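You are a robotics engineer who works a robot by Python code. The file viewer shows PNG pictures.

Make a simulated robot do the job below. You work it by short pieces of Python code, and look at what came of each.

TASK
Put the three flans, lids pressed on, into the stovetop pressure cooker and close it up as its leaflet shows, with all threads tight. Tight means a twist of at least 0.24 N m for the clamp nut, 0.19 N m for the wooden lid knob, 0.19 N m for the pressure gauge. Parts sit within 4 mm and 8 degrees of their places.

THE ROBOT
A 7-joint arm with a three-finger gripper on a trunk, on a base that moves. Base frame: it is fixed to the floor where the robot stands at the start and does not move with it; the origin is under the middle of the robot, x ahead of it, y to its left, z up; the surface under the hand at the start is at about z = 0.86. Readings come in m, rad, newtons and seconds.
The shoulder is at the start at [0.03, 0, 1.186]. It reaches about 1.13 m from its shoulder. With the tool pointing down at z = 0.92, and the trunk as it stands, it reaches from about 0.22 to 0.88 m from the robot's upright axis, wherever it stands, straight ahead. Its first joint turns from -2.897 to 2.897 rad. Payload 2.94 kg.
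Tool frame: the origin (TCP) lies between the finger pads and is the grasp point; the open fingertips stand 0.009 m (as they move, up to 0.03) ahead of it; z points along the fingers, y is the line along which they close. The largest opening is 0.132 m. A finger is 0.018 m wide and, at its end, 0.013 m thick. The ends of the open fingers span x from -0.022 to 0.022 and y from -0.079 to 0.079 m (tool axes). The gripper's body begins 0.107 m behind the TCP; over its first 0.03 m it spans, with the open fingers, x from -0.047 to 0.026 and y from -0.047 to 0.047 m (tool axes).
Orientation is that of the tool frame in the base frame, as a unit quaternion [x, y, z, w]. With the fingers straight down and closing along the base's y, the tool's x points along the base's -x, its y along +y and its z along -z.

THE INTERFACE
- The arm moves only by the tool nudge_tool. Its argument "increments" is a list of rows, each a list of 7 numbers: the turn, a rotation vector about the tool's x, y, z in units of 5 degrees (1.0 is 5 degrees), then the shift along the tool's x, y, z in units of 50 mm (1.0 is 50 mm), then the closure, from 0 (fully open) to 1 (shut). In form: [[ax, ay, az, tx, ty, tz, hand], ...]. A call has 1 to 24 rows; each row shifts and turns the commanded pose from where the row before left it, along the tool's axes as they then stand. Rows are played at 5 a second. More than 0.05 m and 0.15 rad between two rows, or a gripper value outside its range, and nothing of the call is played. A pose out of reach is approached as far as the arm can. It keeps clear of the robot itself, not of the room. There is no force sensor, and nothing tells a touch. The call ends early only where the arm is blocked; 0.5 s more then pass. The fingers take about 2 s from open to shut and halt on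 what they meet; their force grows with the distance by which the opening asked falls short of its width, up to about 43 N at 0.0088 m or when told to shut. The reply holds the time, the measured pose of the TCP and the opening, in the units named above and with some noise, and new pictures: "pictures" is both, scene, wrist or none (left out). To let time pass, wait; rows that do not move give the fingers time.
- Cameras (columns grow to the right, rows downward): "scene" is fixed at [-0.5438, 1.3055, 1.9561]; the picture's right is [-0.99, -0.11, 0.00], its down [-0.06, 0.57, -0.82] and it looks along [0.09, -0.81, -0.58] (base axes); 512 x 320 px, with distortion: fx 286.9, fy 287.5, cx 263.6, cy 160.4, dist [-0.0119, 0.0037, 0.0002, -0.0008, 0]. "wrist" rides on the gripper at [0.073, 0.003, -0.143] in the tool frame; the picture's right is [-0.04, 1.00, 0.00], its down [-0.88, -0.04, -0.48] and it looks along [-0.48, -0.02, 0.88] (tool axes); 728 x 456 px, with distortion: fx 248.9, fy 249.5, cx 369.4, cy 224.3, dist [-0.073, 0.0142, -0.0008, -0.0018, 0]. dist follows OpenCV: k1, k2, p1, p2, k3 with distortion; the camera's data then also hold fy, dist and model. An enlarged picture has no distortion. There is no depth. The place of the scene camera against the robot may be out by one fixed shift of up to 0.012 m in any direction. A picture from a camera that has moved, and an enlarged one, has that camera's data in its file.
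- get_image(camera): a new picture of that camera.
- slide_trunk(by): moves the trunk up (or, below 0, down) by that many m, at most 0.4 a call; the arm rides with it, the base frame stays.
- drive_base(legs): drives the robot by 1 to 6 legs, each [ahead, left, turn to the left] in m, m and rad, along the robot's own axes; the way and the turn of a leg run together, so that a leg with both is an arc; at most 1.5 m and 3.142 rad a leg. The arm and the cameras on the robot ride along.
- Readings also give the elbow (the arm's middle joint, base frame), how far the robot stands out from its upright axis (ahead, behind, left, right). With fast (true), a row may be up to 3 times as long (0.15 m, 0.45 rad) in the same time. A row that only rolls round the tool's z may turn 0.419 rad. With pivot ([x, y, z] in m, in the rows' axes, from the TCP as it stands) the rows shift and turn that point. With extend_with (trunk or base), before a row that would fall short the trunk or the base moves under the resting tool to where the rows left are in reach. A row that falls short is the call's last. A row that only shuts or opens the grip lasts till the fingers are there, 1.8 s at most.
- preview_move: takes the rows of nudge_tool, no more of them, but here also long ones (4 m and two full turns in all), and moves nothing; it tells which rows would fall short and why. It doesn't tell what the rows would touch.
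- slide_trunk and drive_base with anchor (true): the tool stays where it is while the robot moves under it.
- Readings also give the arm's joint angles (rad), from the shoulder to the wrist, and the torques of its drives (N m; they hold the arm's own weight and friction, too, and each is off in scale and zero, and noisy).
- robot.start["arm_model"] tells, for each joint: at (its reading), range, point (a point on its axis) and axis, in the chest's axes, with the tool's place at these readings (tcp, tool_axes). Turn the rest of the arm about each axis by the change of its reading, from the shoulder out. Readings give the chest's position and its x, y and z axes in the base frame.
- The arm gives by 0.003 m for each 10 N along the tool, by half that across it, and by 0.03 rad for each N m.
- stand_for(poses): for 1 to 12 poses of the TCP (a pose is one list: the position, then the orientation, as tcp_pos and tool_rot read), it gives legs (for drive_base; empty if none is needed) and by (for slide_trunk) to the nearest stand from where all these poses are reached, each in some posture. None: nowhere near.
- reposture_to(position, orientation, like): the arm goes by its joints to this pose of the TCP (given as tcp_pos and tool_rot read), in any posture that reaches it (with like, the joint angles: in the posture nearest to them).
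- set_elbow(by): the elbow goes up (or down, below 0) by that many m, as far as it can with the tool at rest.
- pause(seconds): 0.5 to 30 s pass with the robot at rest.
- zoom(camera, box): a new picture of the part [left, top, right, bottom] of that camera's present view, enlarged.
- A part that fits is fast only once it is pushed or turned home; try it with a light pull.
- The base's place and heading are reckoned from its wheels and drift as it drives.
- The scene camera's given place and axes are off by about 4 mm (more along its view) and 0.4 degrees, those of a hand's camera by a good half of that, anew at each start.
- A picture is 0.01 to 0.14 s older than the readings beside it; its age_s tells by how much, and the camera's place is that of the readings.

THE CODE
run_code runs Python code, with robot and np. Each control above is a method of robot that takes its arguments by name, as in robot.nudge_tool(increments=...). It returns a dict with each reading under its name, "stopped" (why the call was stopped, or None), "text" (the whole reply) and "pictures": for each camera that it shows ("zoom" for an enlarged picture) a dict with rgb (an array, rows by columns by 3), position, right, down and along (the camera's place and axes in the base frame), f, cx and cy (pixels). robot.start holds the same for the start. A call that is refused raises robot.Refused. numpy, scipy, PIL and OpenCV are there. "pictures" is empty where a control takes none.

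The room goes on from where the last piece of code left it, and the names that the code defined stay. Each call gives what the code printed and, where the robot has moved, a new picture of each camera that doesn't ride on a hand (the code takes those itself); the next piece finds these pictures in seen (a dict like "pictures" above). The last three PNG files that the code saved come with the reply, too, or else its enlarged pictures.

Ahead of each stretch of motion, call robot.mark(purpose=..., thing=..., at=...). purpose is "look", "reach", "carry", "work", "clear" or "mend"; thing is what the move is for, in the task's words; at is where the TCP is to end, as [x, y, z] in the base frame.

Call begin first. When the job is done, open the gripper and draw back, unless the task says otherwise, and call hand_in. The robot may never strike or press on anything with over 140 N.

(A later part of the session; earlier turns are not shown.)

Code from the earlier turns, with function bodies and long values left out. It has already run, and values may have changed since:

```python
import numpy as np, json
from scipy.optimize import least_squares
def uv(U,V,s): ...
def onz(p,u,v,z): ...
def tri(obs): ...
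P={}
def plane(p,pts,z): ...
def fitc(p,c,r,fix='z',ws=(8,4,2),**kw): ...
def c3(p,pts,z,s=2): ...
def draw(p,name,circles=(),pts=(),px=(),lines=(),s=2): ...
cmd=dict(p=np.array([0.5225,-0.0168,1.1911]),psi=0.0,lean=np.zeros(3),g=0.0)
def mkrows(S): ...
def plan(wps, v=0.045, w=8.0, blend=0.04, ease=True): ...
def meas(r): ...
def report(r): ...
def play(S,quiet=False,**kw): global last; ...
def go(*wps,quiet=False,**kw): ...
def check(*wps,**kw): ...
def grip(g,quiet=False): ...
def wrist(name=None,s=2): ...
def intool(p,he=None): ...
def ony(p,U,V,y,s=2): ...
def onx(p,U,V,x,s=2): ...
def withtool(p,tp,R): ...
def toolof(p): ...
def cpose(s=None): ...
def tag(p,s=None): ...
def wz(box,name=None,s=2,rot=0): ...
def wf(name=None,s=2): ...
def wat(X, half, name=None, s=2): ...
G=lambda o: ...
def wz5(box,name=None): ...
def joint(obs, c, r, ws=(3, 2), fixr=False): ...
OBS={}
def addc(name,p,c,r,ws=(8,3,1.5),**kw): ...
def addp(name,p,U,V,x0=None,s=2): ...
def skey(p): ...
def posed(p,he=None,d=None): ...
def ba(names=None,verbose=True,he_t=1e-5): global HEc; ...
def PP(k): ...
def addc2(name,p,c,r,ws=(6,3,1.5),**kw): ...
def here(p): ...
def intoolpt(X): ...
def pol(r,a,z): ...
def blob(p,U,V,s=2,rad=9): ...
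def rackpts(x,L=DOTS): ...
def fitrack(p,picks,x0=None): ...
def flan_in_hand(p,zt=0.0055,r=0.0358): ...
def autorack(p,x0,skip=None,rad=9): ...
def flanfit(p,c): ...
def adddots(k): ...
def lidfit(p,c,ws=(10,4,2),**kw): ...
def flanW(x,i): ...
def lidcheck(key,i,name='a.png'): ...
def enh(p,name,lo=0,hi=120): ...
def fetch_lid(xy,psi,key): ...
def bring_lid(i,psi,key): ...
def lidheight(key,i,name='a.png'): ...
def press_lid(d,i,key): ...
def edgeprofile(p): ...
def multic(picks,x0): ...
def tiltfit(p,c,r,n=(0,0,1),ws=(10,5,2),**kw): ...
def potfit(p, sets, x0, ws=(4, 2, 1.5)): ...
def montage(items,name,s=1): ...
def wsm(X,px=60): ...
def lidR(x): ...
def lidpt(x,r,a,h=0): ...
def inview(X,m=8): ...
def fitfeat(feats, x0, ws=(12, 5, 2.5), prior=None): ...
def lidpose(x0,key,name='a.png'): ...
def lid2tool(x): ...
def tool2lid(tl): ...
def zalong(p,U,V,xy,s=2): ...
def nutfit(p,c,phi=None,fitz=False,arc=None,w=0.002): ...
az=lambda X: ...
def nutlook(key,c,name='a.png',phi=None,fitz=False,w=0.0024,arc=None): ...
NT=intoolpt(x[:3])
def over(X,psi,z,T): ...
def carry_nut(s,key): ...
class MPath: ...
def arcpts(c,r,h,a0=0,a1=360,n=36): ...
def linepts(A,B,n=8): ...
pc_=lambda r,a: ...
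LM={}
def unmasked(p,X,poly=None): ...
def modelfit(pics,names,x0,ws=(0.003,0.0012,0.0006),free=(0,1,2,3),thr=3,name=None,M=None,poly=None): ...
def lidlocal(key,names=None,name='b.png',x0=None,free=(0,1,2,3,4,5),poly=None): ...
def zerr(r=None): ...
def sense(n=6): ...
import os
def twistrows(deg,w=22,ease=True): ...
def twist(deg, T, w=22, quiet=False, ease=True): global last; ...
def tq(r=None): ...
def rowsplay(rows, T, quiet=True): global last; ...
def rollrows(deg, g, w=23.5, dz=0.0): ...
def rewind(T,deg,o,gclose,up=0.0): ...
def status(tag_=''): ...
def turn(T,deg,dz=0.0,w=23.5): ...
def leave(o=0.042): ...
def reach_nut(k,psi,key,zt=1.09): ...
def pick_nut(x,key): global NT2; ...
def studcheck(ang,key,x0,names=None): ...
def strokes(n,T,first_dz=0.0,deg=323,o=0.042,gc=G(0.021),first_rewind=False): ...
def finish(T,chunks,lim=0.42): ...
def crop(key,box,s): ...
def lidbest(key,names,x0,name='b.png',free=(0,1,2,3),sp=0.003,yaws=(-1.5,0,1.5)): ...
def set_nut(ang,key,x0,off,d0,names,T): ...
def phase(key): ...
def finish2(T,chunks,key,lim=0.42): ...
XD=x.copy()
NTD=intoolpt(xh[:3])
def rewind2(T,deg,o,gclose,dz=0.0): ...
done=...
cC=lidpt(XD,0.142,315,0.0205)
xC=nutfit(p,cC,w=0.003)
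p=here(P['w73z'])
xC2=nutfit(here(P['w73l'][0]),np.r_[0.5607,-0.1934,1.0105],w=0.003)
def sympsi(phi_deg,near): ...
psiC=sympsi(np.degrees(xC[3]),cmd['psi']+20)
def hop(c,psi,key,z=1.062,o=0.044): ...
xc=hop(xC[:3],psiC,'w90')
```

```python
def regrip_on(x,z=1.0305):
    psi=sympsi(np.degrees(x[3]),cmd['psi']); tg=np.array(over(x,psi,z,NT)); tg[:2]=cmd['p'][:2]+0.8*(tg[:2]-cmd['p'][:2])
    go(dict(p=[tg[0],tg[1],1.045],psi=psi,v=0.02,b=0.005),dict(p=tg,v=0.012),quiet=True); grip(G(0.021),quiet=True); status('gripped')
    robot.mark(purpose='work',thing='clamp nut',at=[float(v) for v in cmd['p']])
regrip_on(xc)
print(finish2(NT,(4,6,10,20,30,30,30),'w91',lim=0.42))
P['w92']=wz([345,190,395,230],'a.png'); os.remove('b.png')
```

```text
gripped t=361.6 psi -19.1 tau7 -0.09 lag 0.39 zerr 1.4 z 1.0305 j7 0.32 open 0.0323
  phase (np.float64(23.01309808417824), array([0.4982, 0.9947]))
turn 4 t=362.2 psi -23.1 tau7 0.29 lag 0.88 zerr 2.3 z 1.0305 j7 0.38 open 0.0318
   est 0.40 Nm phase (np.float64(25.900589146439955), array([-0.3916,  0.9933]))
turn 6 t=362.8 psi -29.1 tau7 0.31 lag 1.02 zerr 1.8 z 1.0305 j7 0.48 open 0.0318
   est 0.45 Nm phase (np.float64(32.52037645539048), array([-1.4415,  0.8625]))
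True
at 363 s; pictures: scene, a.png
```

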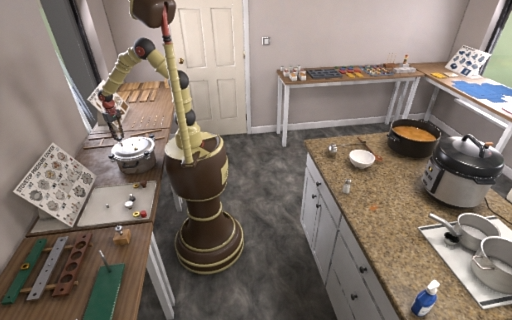

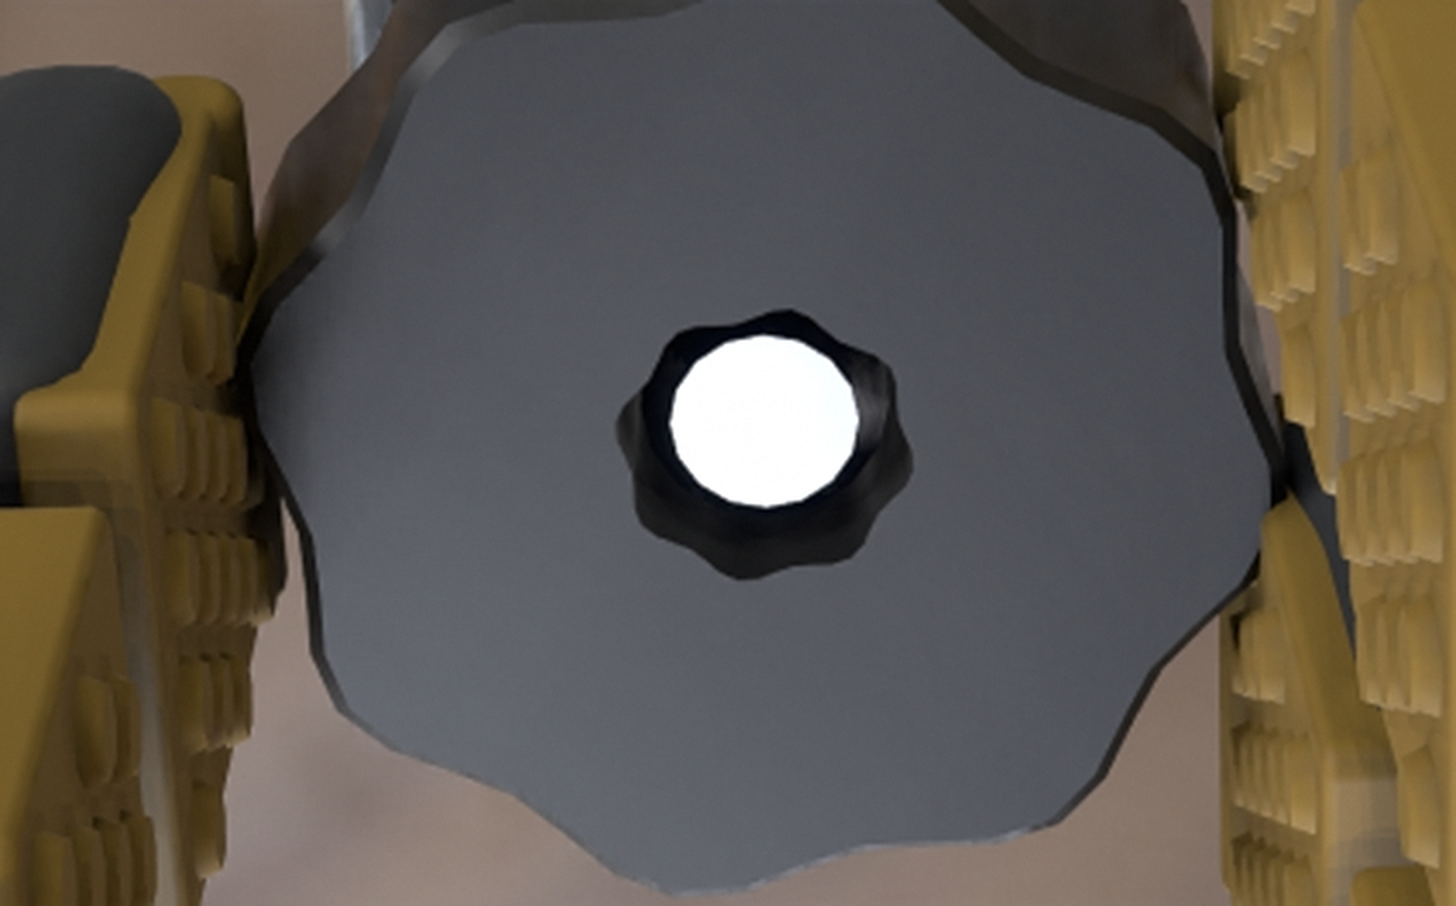

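```python
print([k for k in P if not isinstance(P[k],list)])
print(list(OBS)); 
draw(P['w65_knob'],'a.png'); draw(P['w74_gauge'],'b.png'); draw(P['w65_cap'],'c.png')
```

```text
['s_tray', 's_pot', 'w0_tray', 'w0_pot', 'w0_rack', 's_ring', 's_all', 's_hand', 'w0_fing', 'w1_rack', 'w1_pot', 'w1_gask', 'w1_tray', 'w1_leaf', 'w2_rack', 'w2_lid', 's2_hand', 'w2_gask', 'w3', 's3', 'w3_rack', 'w4', 'w4_pot', 'w4_tray', 'w4_gask', 's4', 'w0_tray_t', 'w0_pot_t', 'w0_rack_t', 'w5', 'w5f', 'w5_rim', 'w5_gask', 'w5_B', 'w5_tray', 'w6', 'w6_f1', 'w6_tray', 'w7', 'w8', 'w9', 'w10', 'w11', 'w11_f', 'w11_a', 'w11_b', 'w12', 'w13', 'w14', 'w14_f', 'w14_a', 'w14_b', 'w14_c', 'w15', 'w16', 's_tray2', 'w17', 'w18', 'w19', 's19', 'w20', 'w21', 'w21z', 'w22', 'w22z', 'w22y', 'w23y', 'w23', 'w23z', 'w24', 'w25', 'w26', 'w26z', 'w26b', 'w26bz', 'w26y', 'w27y', 'w28', 'w28_all', 'w29', 'w30', 'w30z', 'w30b', 'w30bz', 'w30y', 'w31y', 'w32', 'w32z', 'w32g', 'w33', 'w34', 'w35', 'w35f', 'w35_lid', 'w36', 's36', 'w37', 's37', 's_lid', 'w37_lid', 'w37Atop', 'w37Btop', 'w37Ctop', 'w37Dtop', 'w37_tray', 'w37f', 'w38', 'w38ear1', 'w38ear4', 'w38ear3', 'w38gtop', 'w38ctop', 'w38stop', 'w38vtop', 'w38ear2', 'w38_lid', 'w39', 's39', 'w39l45', 'w39l135', 'w39l315', 'w39l', 'w4045', 'w40135', 'w40315', 'w40', 'w4145', 'w41135', 'w41315', 'w41', 'w41f', 's41', 'w41_tray', 'w41_rail', 's41z', 'w4245', 'w42135', 'w42315', 'w42', 'w4345', 'w43135', 'w43315', 'w43', 's43', 's_nut', 'w43_t', 'w44', 'w45', 'w46', 'w46f', 'w46n', 'w50', 'w50f', 'w51', 'w52', 'w53', 'w54', 'w55', 'w56', 'w57', 'w58', 'w59', 'w60', 'w61', 'w62', 'w63', 'w65', 'w65f', 'w65_cap', 'w65_knob', 'w65_reg', 'w65_r2', 'w67', 'w67f', 'w67n', 'w69', 'w70', 'w71', 'w72', 'w72z', 'w73z', 'w73A', 'w74', 'w74f', 'w74_gauge', 'w74_reg', 'w74_pin',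 'w74_cap', 'w76', 'w76f', 'w76n', 'w77n', 'w78', 'w79_s', 'w79_0', 'w79_1', 'w79_2', 'w79_3', 'w80', 'w81f', 'w81A', 'w81C', 'w82', 'w82f', 'w82r', 'w82_gauge', 'w82_pin', 'w82_cap', 'w83', 'w83f', 'w83n', 'w84n', 'w85', 'w86_s', 'w86_0', 'w86_1', 'w86_2', 'w87', 'w88_s', 'w88_0', 'w88_1', 'w88_2', 'w88_3', 'w89', 'w90', 'w91_s', 'w91_0', 'w91_1', 'w92']
['rack0', 'pout', 'dot0', 'dot1', 'dot2', 'dot3', 'dot4', 'dot5', 'dot6', 'dot7', 'dot8', 'dot9', 'dot10', 'dot11', 'dot12', 'dot13', 'l1', 'l2', 'l3', 'reg', 'n1', 'gauge', 'wood', 'r1', 'pot_in', 'pin', 'Btop', 'Atop', 'Dtop', 'Ctop', 'leafc', 'n2', 'n4', 'r2', 'pd1', 'pd2', 'pd4', 'pd5', 'pd6', 'pd7', 'pd8', 'pd9', 'pd10', 'pd0', 'pd12', 'pd13', 'pd14', 'pd15', 'pd16', 'pd17', 'Lear1', 'Lear2', 'Lear3', 'Lgtop', 'Lctop', 'Lstop', 'Lvtop', 'Lear4', 'n3', 'ra1', 'ra2', 'ra3']
at 363 s; pictures: a.png, b.png, c.png
```

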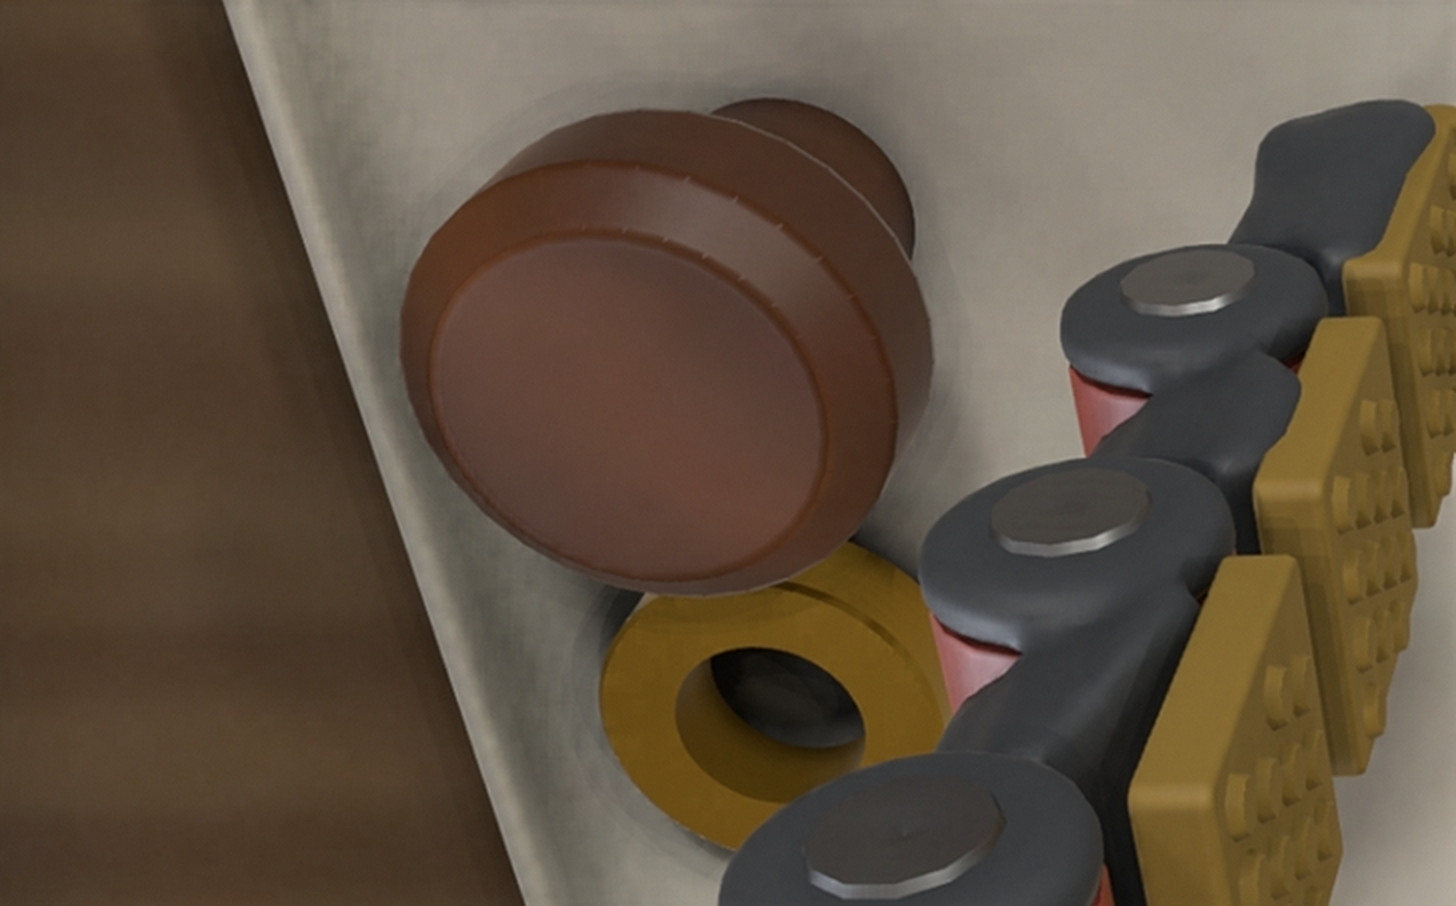

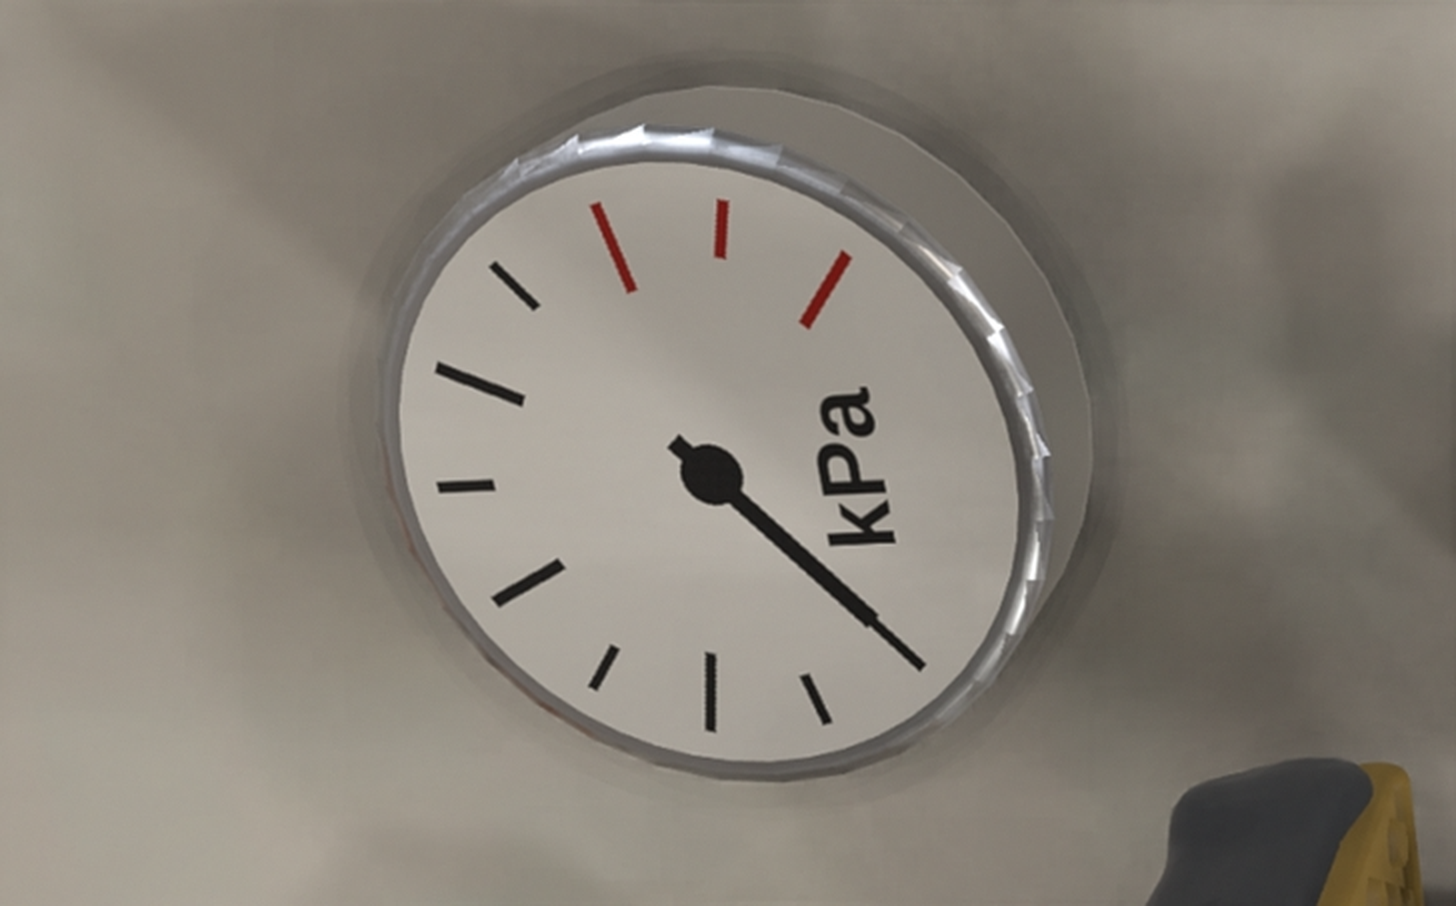

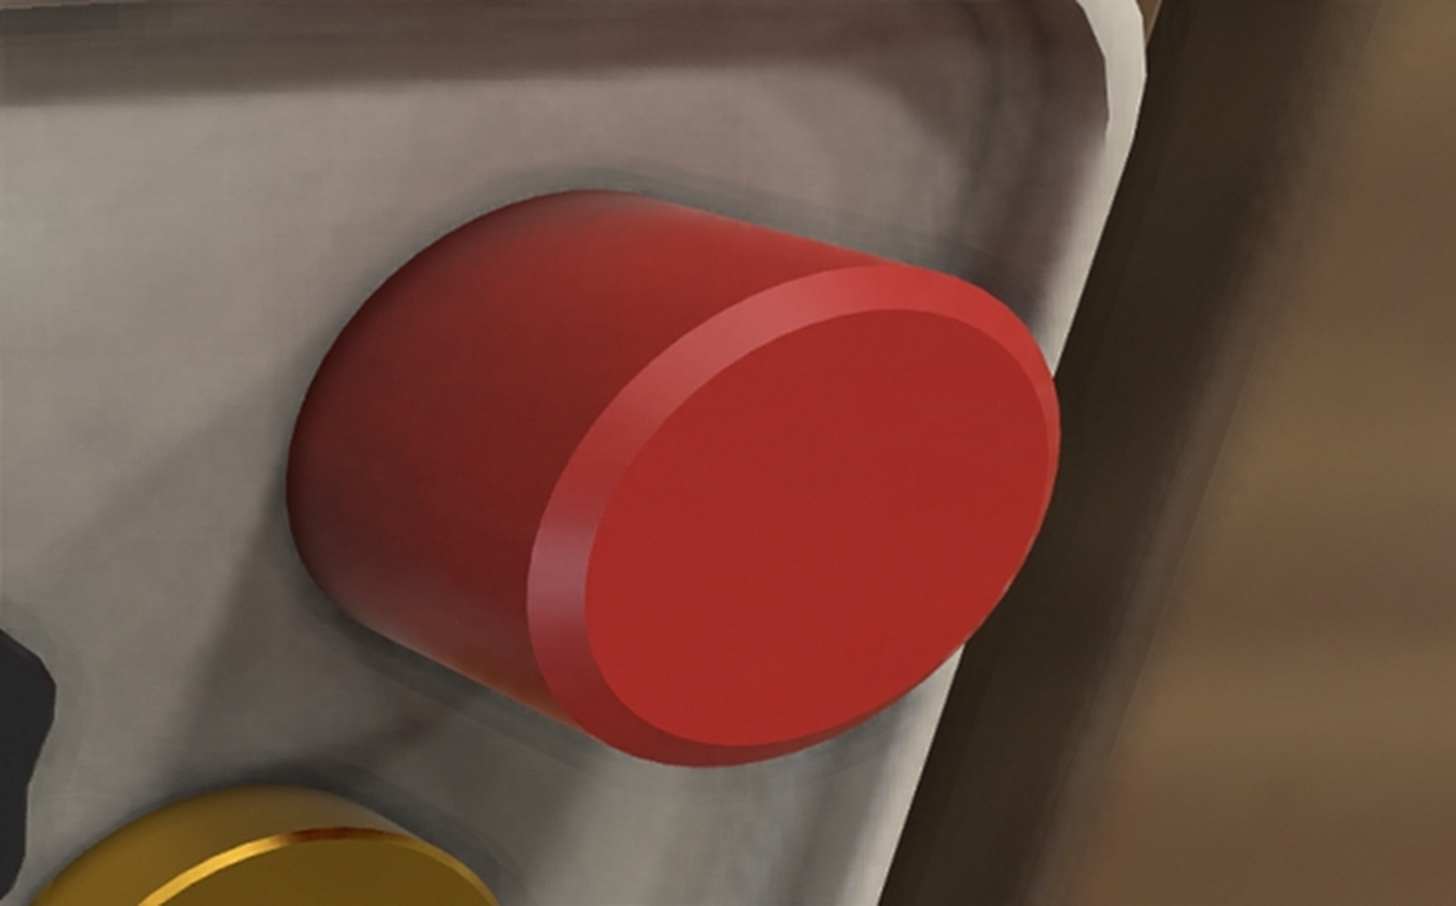

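```python
def ringfit(p,pts,xy,z0,r0):
    px=[uv(U,V,2) for U,V in pts]
    f=lambda v:np.hypot(*(plane(p,px,v[0])[:,:2]-xy).T)-v[1]
    s=least_squares(f,[z0,r0],x_scale=0.001); return s.x,np.abs(s.fun).max()*1000
def profile(key,ztop,top,others):
    p=here(P[key]); c,r=c3(p,top,ztop); print(key,'top',c,'r %.4f'%r)
    for nm,pts,z0,r0 in others:
        x,e=ringfit(p,pts,c[:2],z0,r0); print('  ',nm,'z %.4f (%.1f below top) r %.4f err %.2f'%(x[0],(ztop-x[0])*1000,x[1],e))
    return c
profile('w65_knob',0.9016,[(432,380),(600,238),(825,440),(680,580),(500,265),(780,540)],[('cyltop',[(402,340),(590,160),(780,225),(897,400),(850,545),(700,597)],0.897,0.019),('cylbot',[(520,150),(660,110),(800,160),(932,360)],0.888,0.019),('base',[(720,112),(775,98),(870,145),(914,230)],0.8655,0.012)])
profile('w74_gauge',0.8975,[(400,420),(660,162),(1018,500),(760,762),(900,250),(520,665)],[('cyltop',[(378,420),(640,122),(950,255),(1050,480),(770,782),(500,675)],0.896,0.021),('cylbot',[(620,100),(730,86),(900,135),(1040,270),(1092,430)],0.888,0.021)])
for z in (0.890,0.893,0.896):
    profile('w65_cap',z,[(585,600),(745,745),(1048,440),(890,309),(680,392)],[('cyltop',[(527,595),(700,767),(1060,420),(880,265),(640,365)],0.89,0.015),('bot',[(288,480),(400,270),(590,190),(330,598)],0.8655,0.015)])
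draw(P['w82_gauge'],'a.png'); draw(P['w82_cap'],'b.png'); draw(P['w41_tray'],'c.png')
```

```text
w65_knob top [0.2927 0.0945 0.9016] r 0.0146
   cyltop z 0.8973 (4.3 below top) r 0.0190 err 0.30
   cylbot z 0.8881 (13.5 below top) r 0.0192 err 0.32
   base z 0.8639 (37.7 below top) r 0.0109 err 0.28
w74_gauge top [0.2895 0.2705 0.8975] r 0.0189
   cyltop z 0.8966 (0.9 below top) r 0.0208 err 0.16
   cylbot z 0.8849 (12.6 below top) r 0.0210 err 0.07
w65_cap top [0.1898 0.3177 0.89  ] r 0.0126
   cyltop z 0.8881 (1.9 below top) r 0.0146 err 0.16
   bot z 0.8624 (27.6 below top) r 0.0145 err 0.15
w65_cap top [0.1896 0.3153 0.893 ] r 0.0124
   cyltop z 0.8911 (1.9 below top) r 0.0144 err 0.16
   bot z 0.8658 (27.2 below top) r 0.0143 err 0.14
w65_cap top [0.1894 0.3129 0.896 ] r 0.0122
   cyltop z 0.8942 (1.8 below top) r 0.0141 err 0.16
   bot z 0.8692 (26.8 below top) r 0.0140 err 0.14
at 363 s; pictures: a.png, b.png, c.png
```

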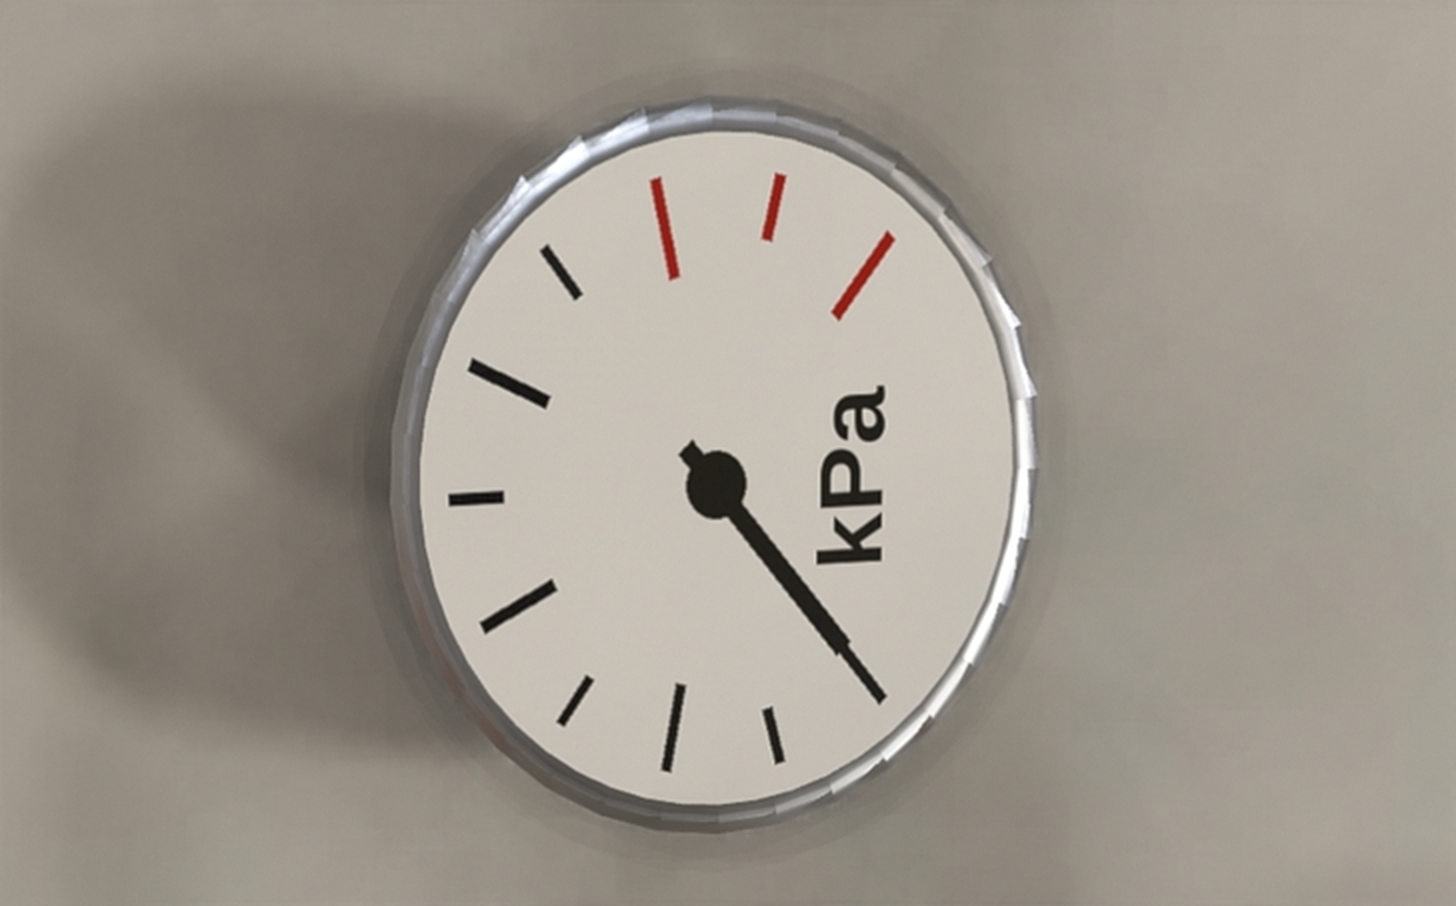

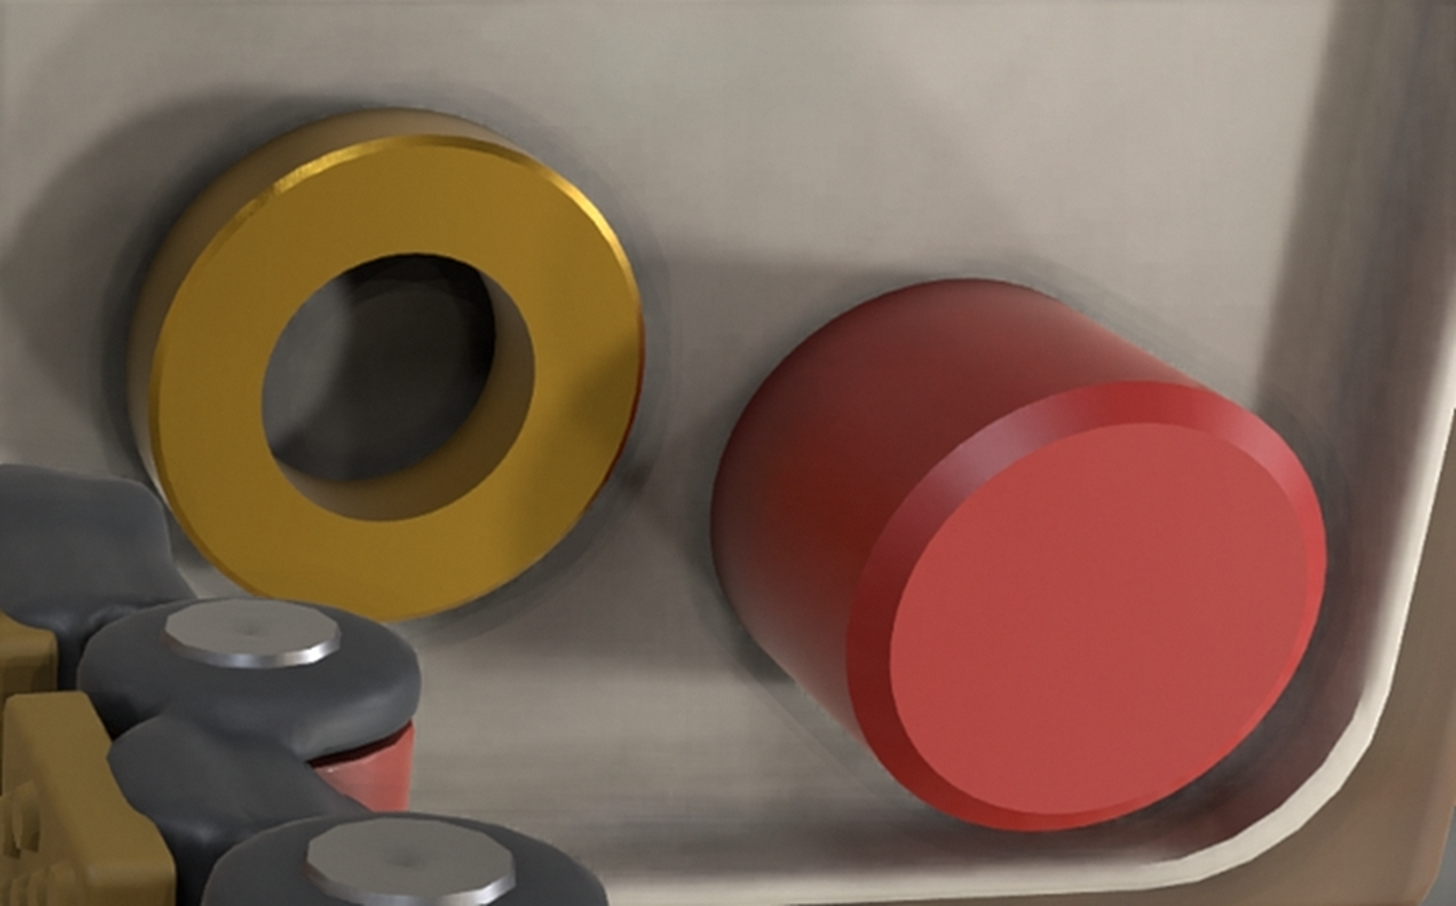

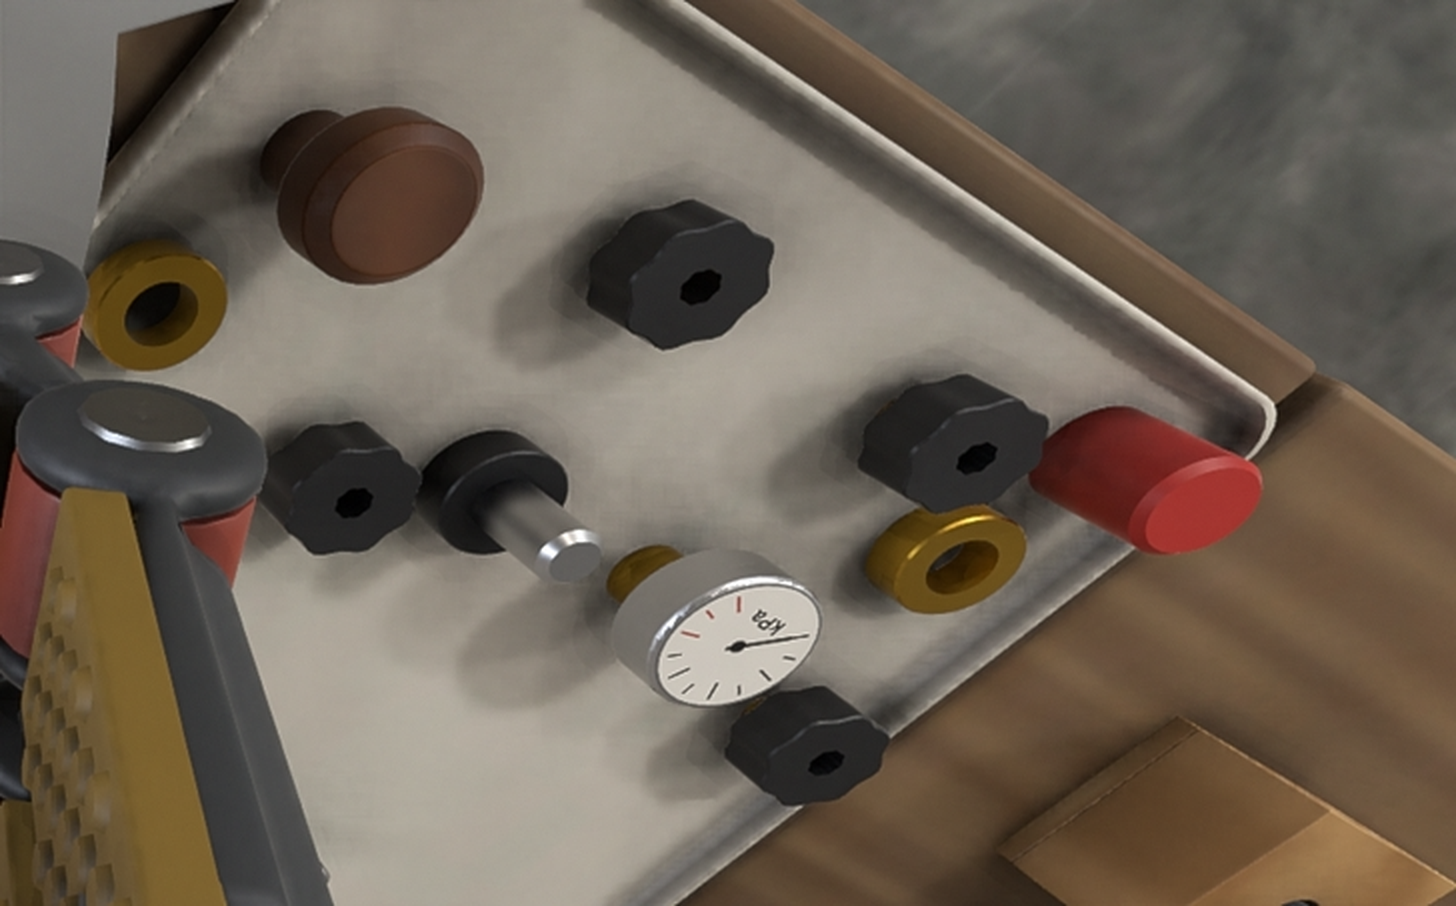

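```python
g82=onz(here(P['w82_gauge']),*uv(716,484,2),0.8975); g74=onz(here(P['w74_gauge']),*uv(712,475,2),0.8975); print(g82,g74,OBS['gauge']['x0'])
print(tri([(here(P['w82_gauge']),*uv(716,484,2)),(here(P['w74_gauge']),*uv(712,475,2)),(PP('w41_tray'),*uv(736,647,2))]))
GT=np.array([0.0003,0.0010,0.014])
def reach_part(c,psi,T,zh,o,thing,zg,zt=1.09):
    tg=over(c,psi,zh,T); robot.mark(purpose='reach',thing=thing,at=[tg[0],tg[1],zg]); d=psi-cmd['psi']
    go(dict(z=zt,psi=cmd['psi']+0.12*d,b=0.03),dict(p=[tg[0],tg[1]-0.01,zt-0.01],psi=cmd['psi']+0.8*d,g=G(o),b=0.07),dict(p=[tg[0],tg[1],zh+0.035],psi=psi-0.02*d,b=0.02),dict(p=tg,psi=psi))
cg=np.r_[0.5*(g82+g74)[:2],0.8975]
leave(); reach_part(cg,70,GT,0.952,0.054,'pressure gauge',0.9115)
P['w93']=wsm(cg,50); P['w93f']=wf('w.png'); p=here(P['w93']); c,r=fitc(p,cg,0.0189,fix='z',ws=(14,6,3)); print(c,r,fitc.info,intoolpt(c)); draw(p,'a.png',px=fitc.e[::3],pts=[c])
```

```text
[0.2905 0.2715 0.8975] [0.2895 0.2706 0.8975] [0.2885 0.2715 0.8975]
(array([0.2896, 0.2711, 0.8972]), [0.0009719573238326393, 0.0004440744292397568, 0.0009170750188075666])
t=368.2 tcp [0.2867 0.2696 0.9548] err mm [-4.4 -1.4  2.8] rot err deg [0.   0.   0.37] psi 70.0 g 0.591 open 0.0527 
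   q [-1.161, 0.162, 0.623, 1.733, 0.0, 0.62, -0.068] tau [0.87, -27.49, -25.82, -10.46, -0.02, -0.08, -0.05]
[0.2907 0.2713 0.8975] 0.01879871361207356 n=120/120 rms=0.02mm [-0.0003  0.0004  0.0545]
at 368 s; pictures: scene, w.png, a.png
```

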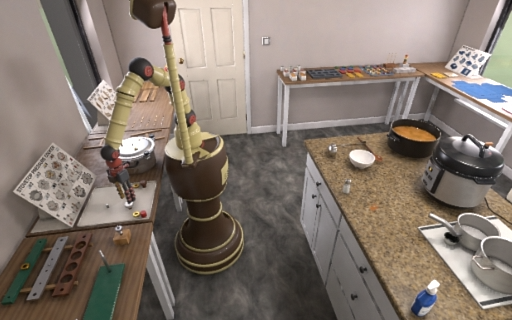

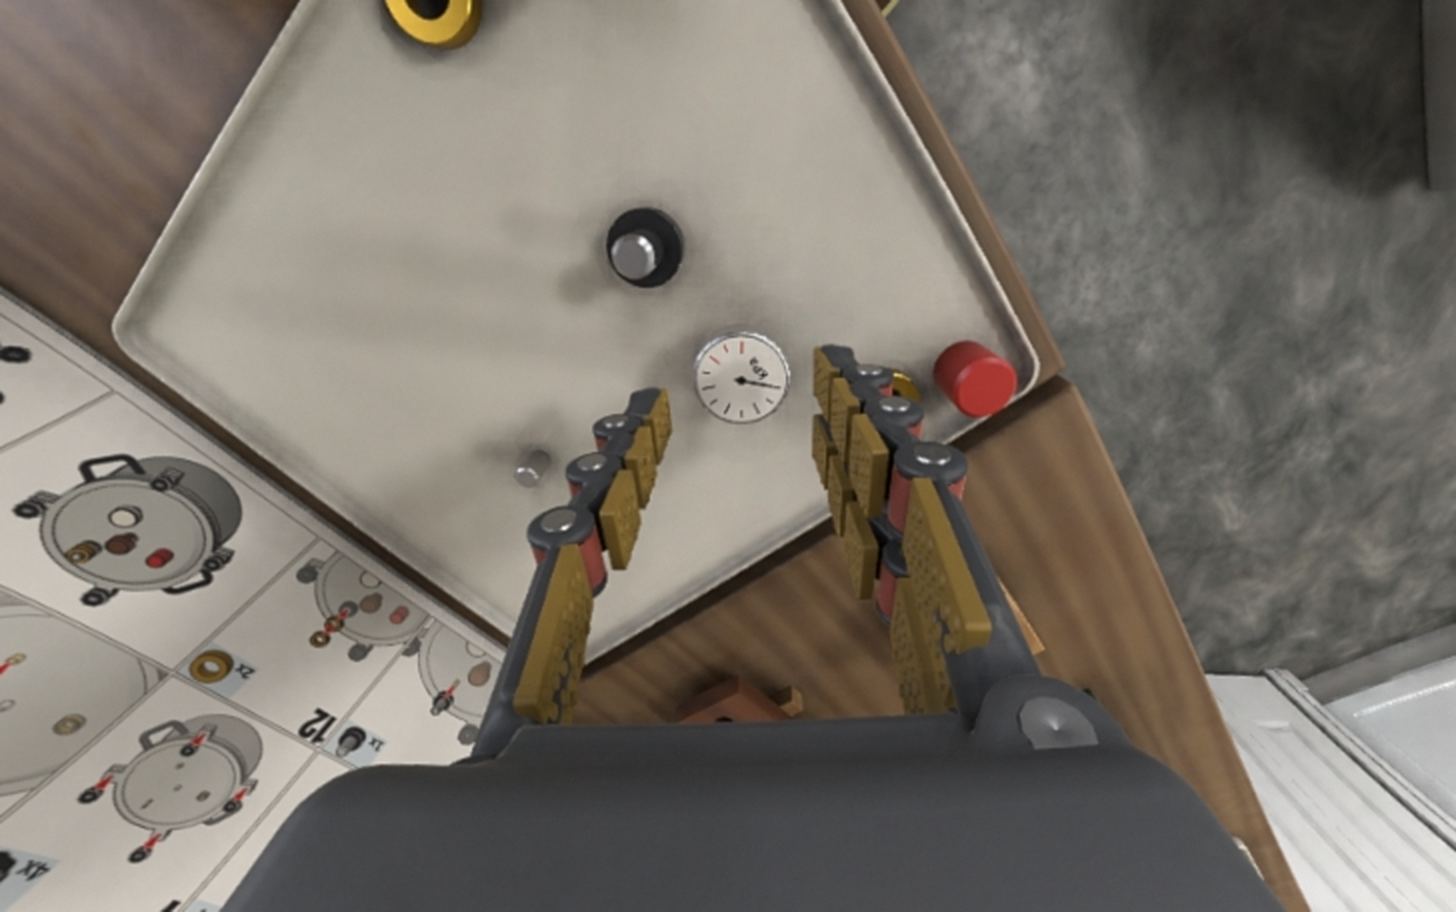

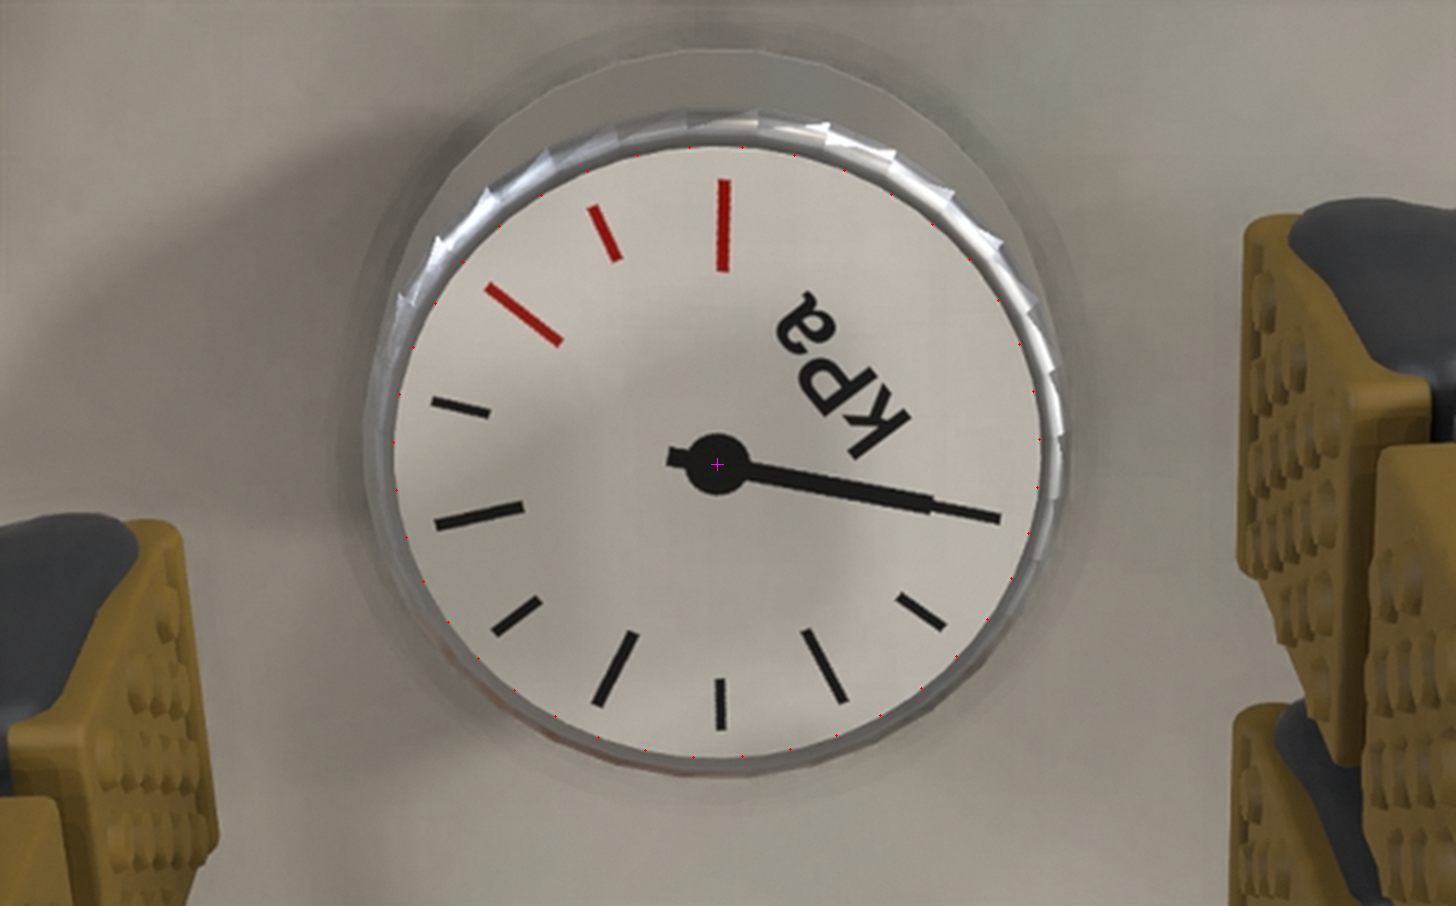

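```python
P['w93_reg']=wz([285,95,365,150]); P['w93_pin']=wz([240,215,295,252]); P['w93_cap']=wz([445,160,530,215])
tg=np.array(over(c,cmd['psi'],0.9115,GT)); tg[:2]=cmd['p'][:2]+0.8*(tg[:2]-cmd['p'][:2])
go(dict(p=[tg[0],tg[1],0.93],v=0.025,b=0.008),dict(p=tg,v=0.015))
P['w94']=wsm(c,60); p=here(P['w94']); c2,r=fitc(p,c,0.0189,fix='r',ws=(14,6,3)); T=intoolpt(c2); print(c2,r,fitc.info,T)
if np.linalg.norm(T[:2]-GT[:2])<0.0016:
    grip(G(0.030)); P['w95']=wsm(c,60); p=here(P['w95']); c3_,r=fitc(p,c2,0.0189,fix='r',ws=(24,10,4)); print(c3_,r,fitc.info,intoolpt(c3_)); draw(p,'a.png',px=fitc.e[::3],pts=[c3_])
```

```text
t=369.8 tcp [0.2884 0.2692 0.9122] err mm [-3.3 -2.   0.7] rot err deg [0.09 0.07 0.21] psi 70.0 g 0.591 open 0.0527 
   q [-1.157, 0.22, 0.66, 1.714, 0.002, 0.543, -0.072] tau [0.67, -29.46, -25.98, -9.17, 0.03, -0.08, -0.1]
[0.2901 0.2723 0.8969] 0.0189 n=119/119 rms=0.02mm [-0.0005  0.0018  0.0146]
t=371.0 tcp [0.2885 0.2689 0.9126] err mm [-3.2 -2.3  1.1] rot err deg [0.03 0.16 0.21] psi 70.0 g 0.773 open 0.0411 
   q [-1.157, 0.22, 0.66, 1.714, 0.002, 0.545, -0.072] tau [0.34, -28.87, -26.61, -9.49, -0.05, -0.03, -0.07]
[0.2905 0.27   0.9021] 0.0189 n=102/102 rms=0.17mm [0.0015 0.0007 0.0094]
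at 371 s; pictures: scene, a.png
```

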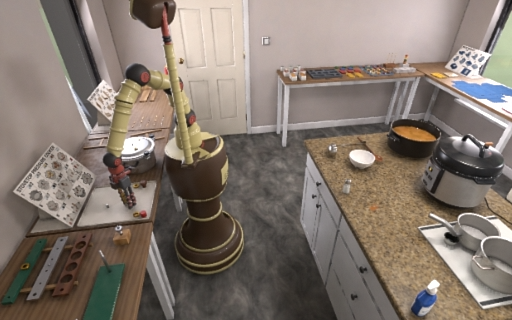

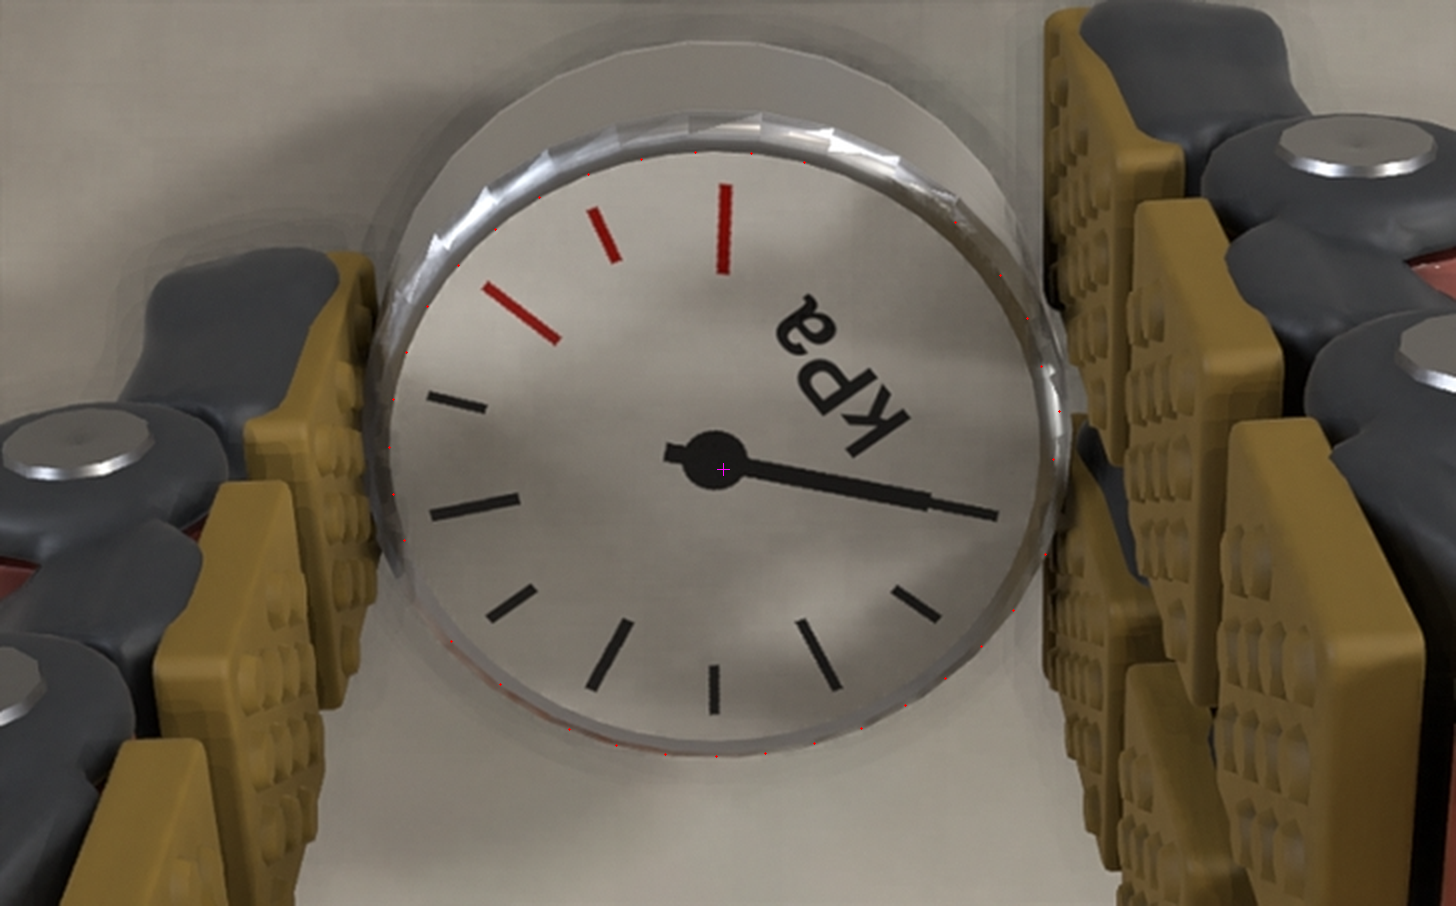

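```python
p=here(P['w95']); h=onz(p,*uv(715,460,2),0.8969); cc,r=fitc(p,h,0.0189,fix='r',ws=(4,2)); print(intoolpt(h),intoolpt(cc),fitc.info)
GT=intoolpt(cc)
XL=np.r_[0.4355,-0.1235,0.9918,np.radians(14.9),0,0]
def carry_to(X,psi,T,zh,thing,zend,key,zt=None):
    tg=over(X,psi,zh,T); zt=zt or zh
    robot.mark(purpose='carry',thing=thing,at=[tg[0],tg[1],zend]); p0=cmd['p'].copy()
    go(dict(z=p0[2]+0.03,v=0.02,b=0.01),dict(z=zt,psi=cmd['psi']+0.3*(psi-cmd['psi']),b=0.06),dict(p=tg,psi=psi))
    P[key]=wz([310,130,430,255]); P[key+'f']=wf('w.png')
gs=lidpt(XL,0.062,240,0.0236); print(gs,az(gs))
carry_to(gs,az(gs)+163,GT,1.13,'pressure gauge',1.055,'w96')
NAMES=[n for n in LM if n[:3]!='ear']
x=lidlocal('w96l',names=NAMES,x0=XL,free=(0,1,2,3)); x=lidbest('w96l',NAMES,XL,sp=0.002,yaws=(-0.7,0,0.7))
gs=lidpt(x,0.062,240,0.0236); t,R=cpose(); print('stud',gs,'d mm',(gs-t-R@np.r_[GT[:2],0.046])*1000)
draw(here(P['w96']),'a.png',circles=[(gs,0.0038)],pts=[t+R@GT])
```

```text
[-0.0004  0.0002  0.0146] [-0.0006  0.0001  0.0149] n=100/100 rms=0.02mm
[ 0.4193 -0.1834  1.0154] 1.5496922757927967
t=374.9 tcp [ 0.4188 -0.1843  1.1348] err mm [-1.2 -0.9  4.8] rot err deg [-0.2   0.26  0.05] psi 164.5 g 0.773 open 0.0411 
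   q [-0.021, -0.398, 0.476, 2.119, -0.003, 0.946, -2.852] tau [-0.18, -12.19, -20.34, -13.06, -0.13, -0.08, -0.05]
lid [ 0.4345 -0.1228  0.9893] yaw 15.14 tilt [0. 0.] n=180 med=0.08mm
lid [ 0.4345 -0.1228  0.9893] yaw 15.14 [0. 0.] n=180 med=0.08mm
stud [ 0.4186 -0.1828  1.0129] d mm [ -0.727    0.6374 -71.141 ]
at 375 s; pictures: scene, w.png, b.png, a.png
```

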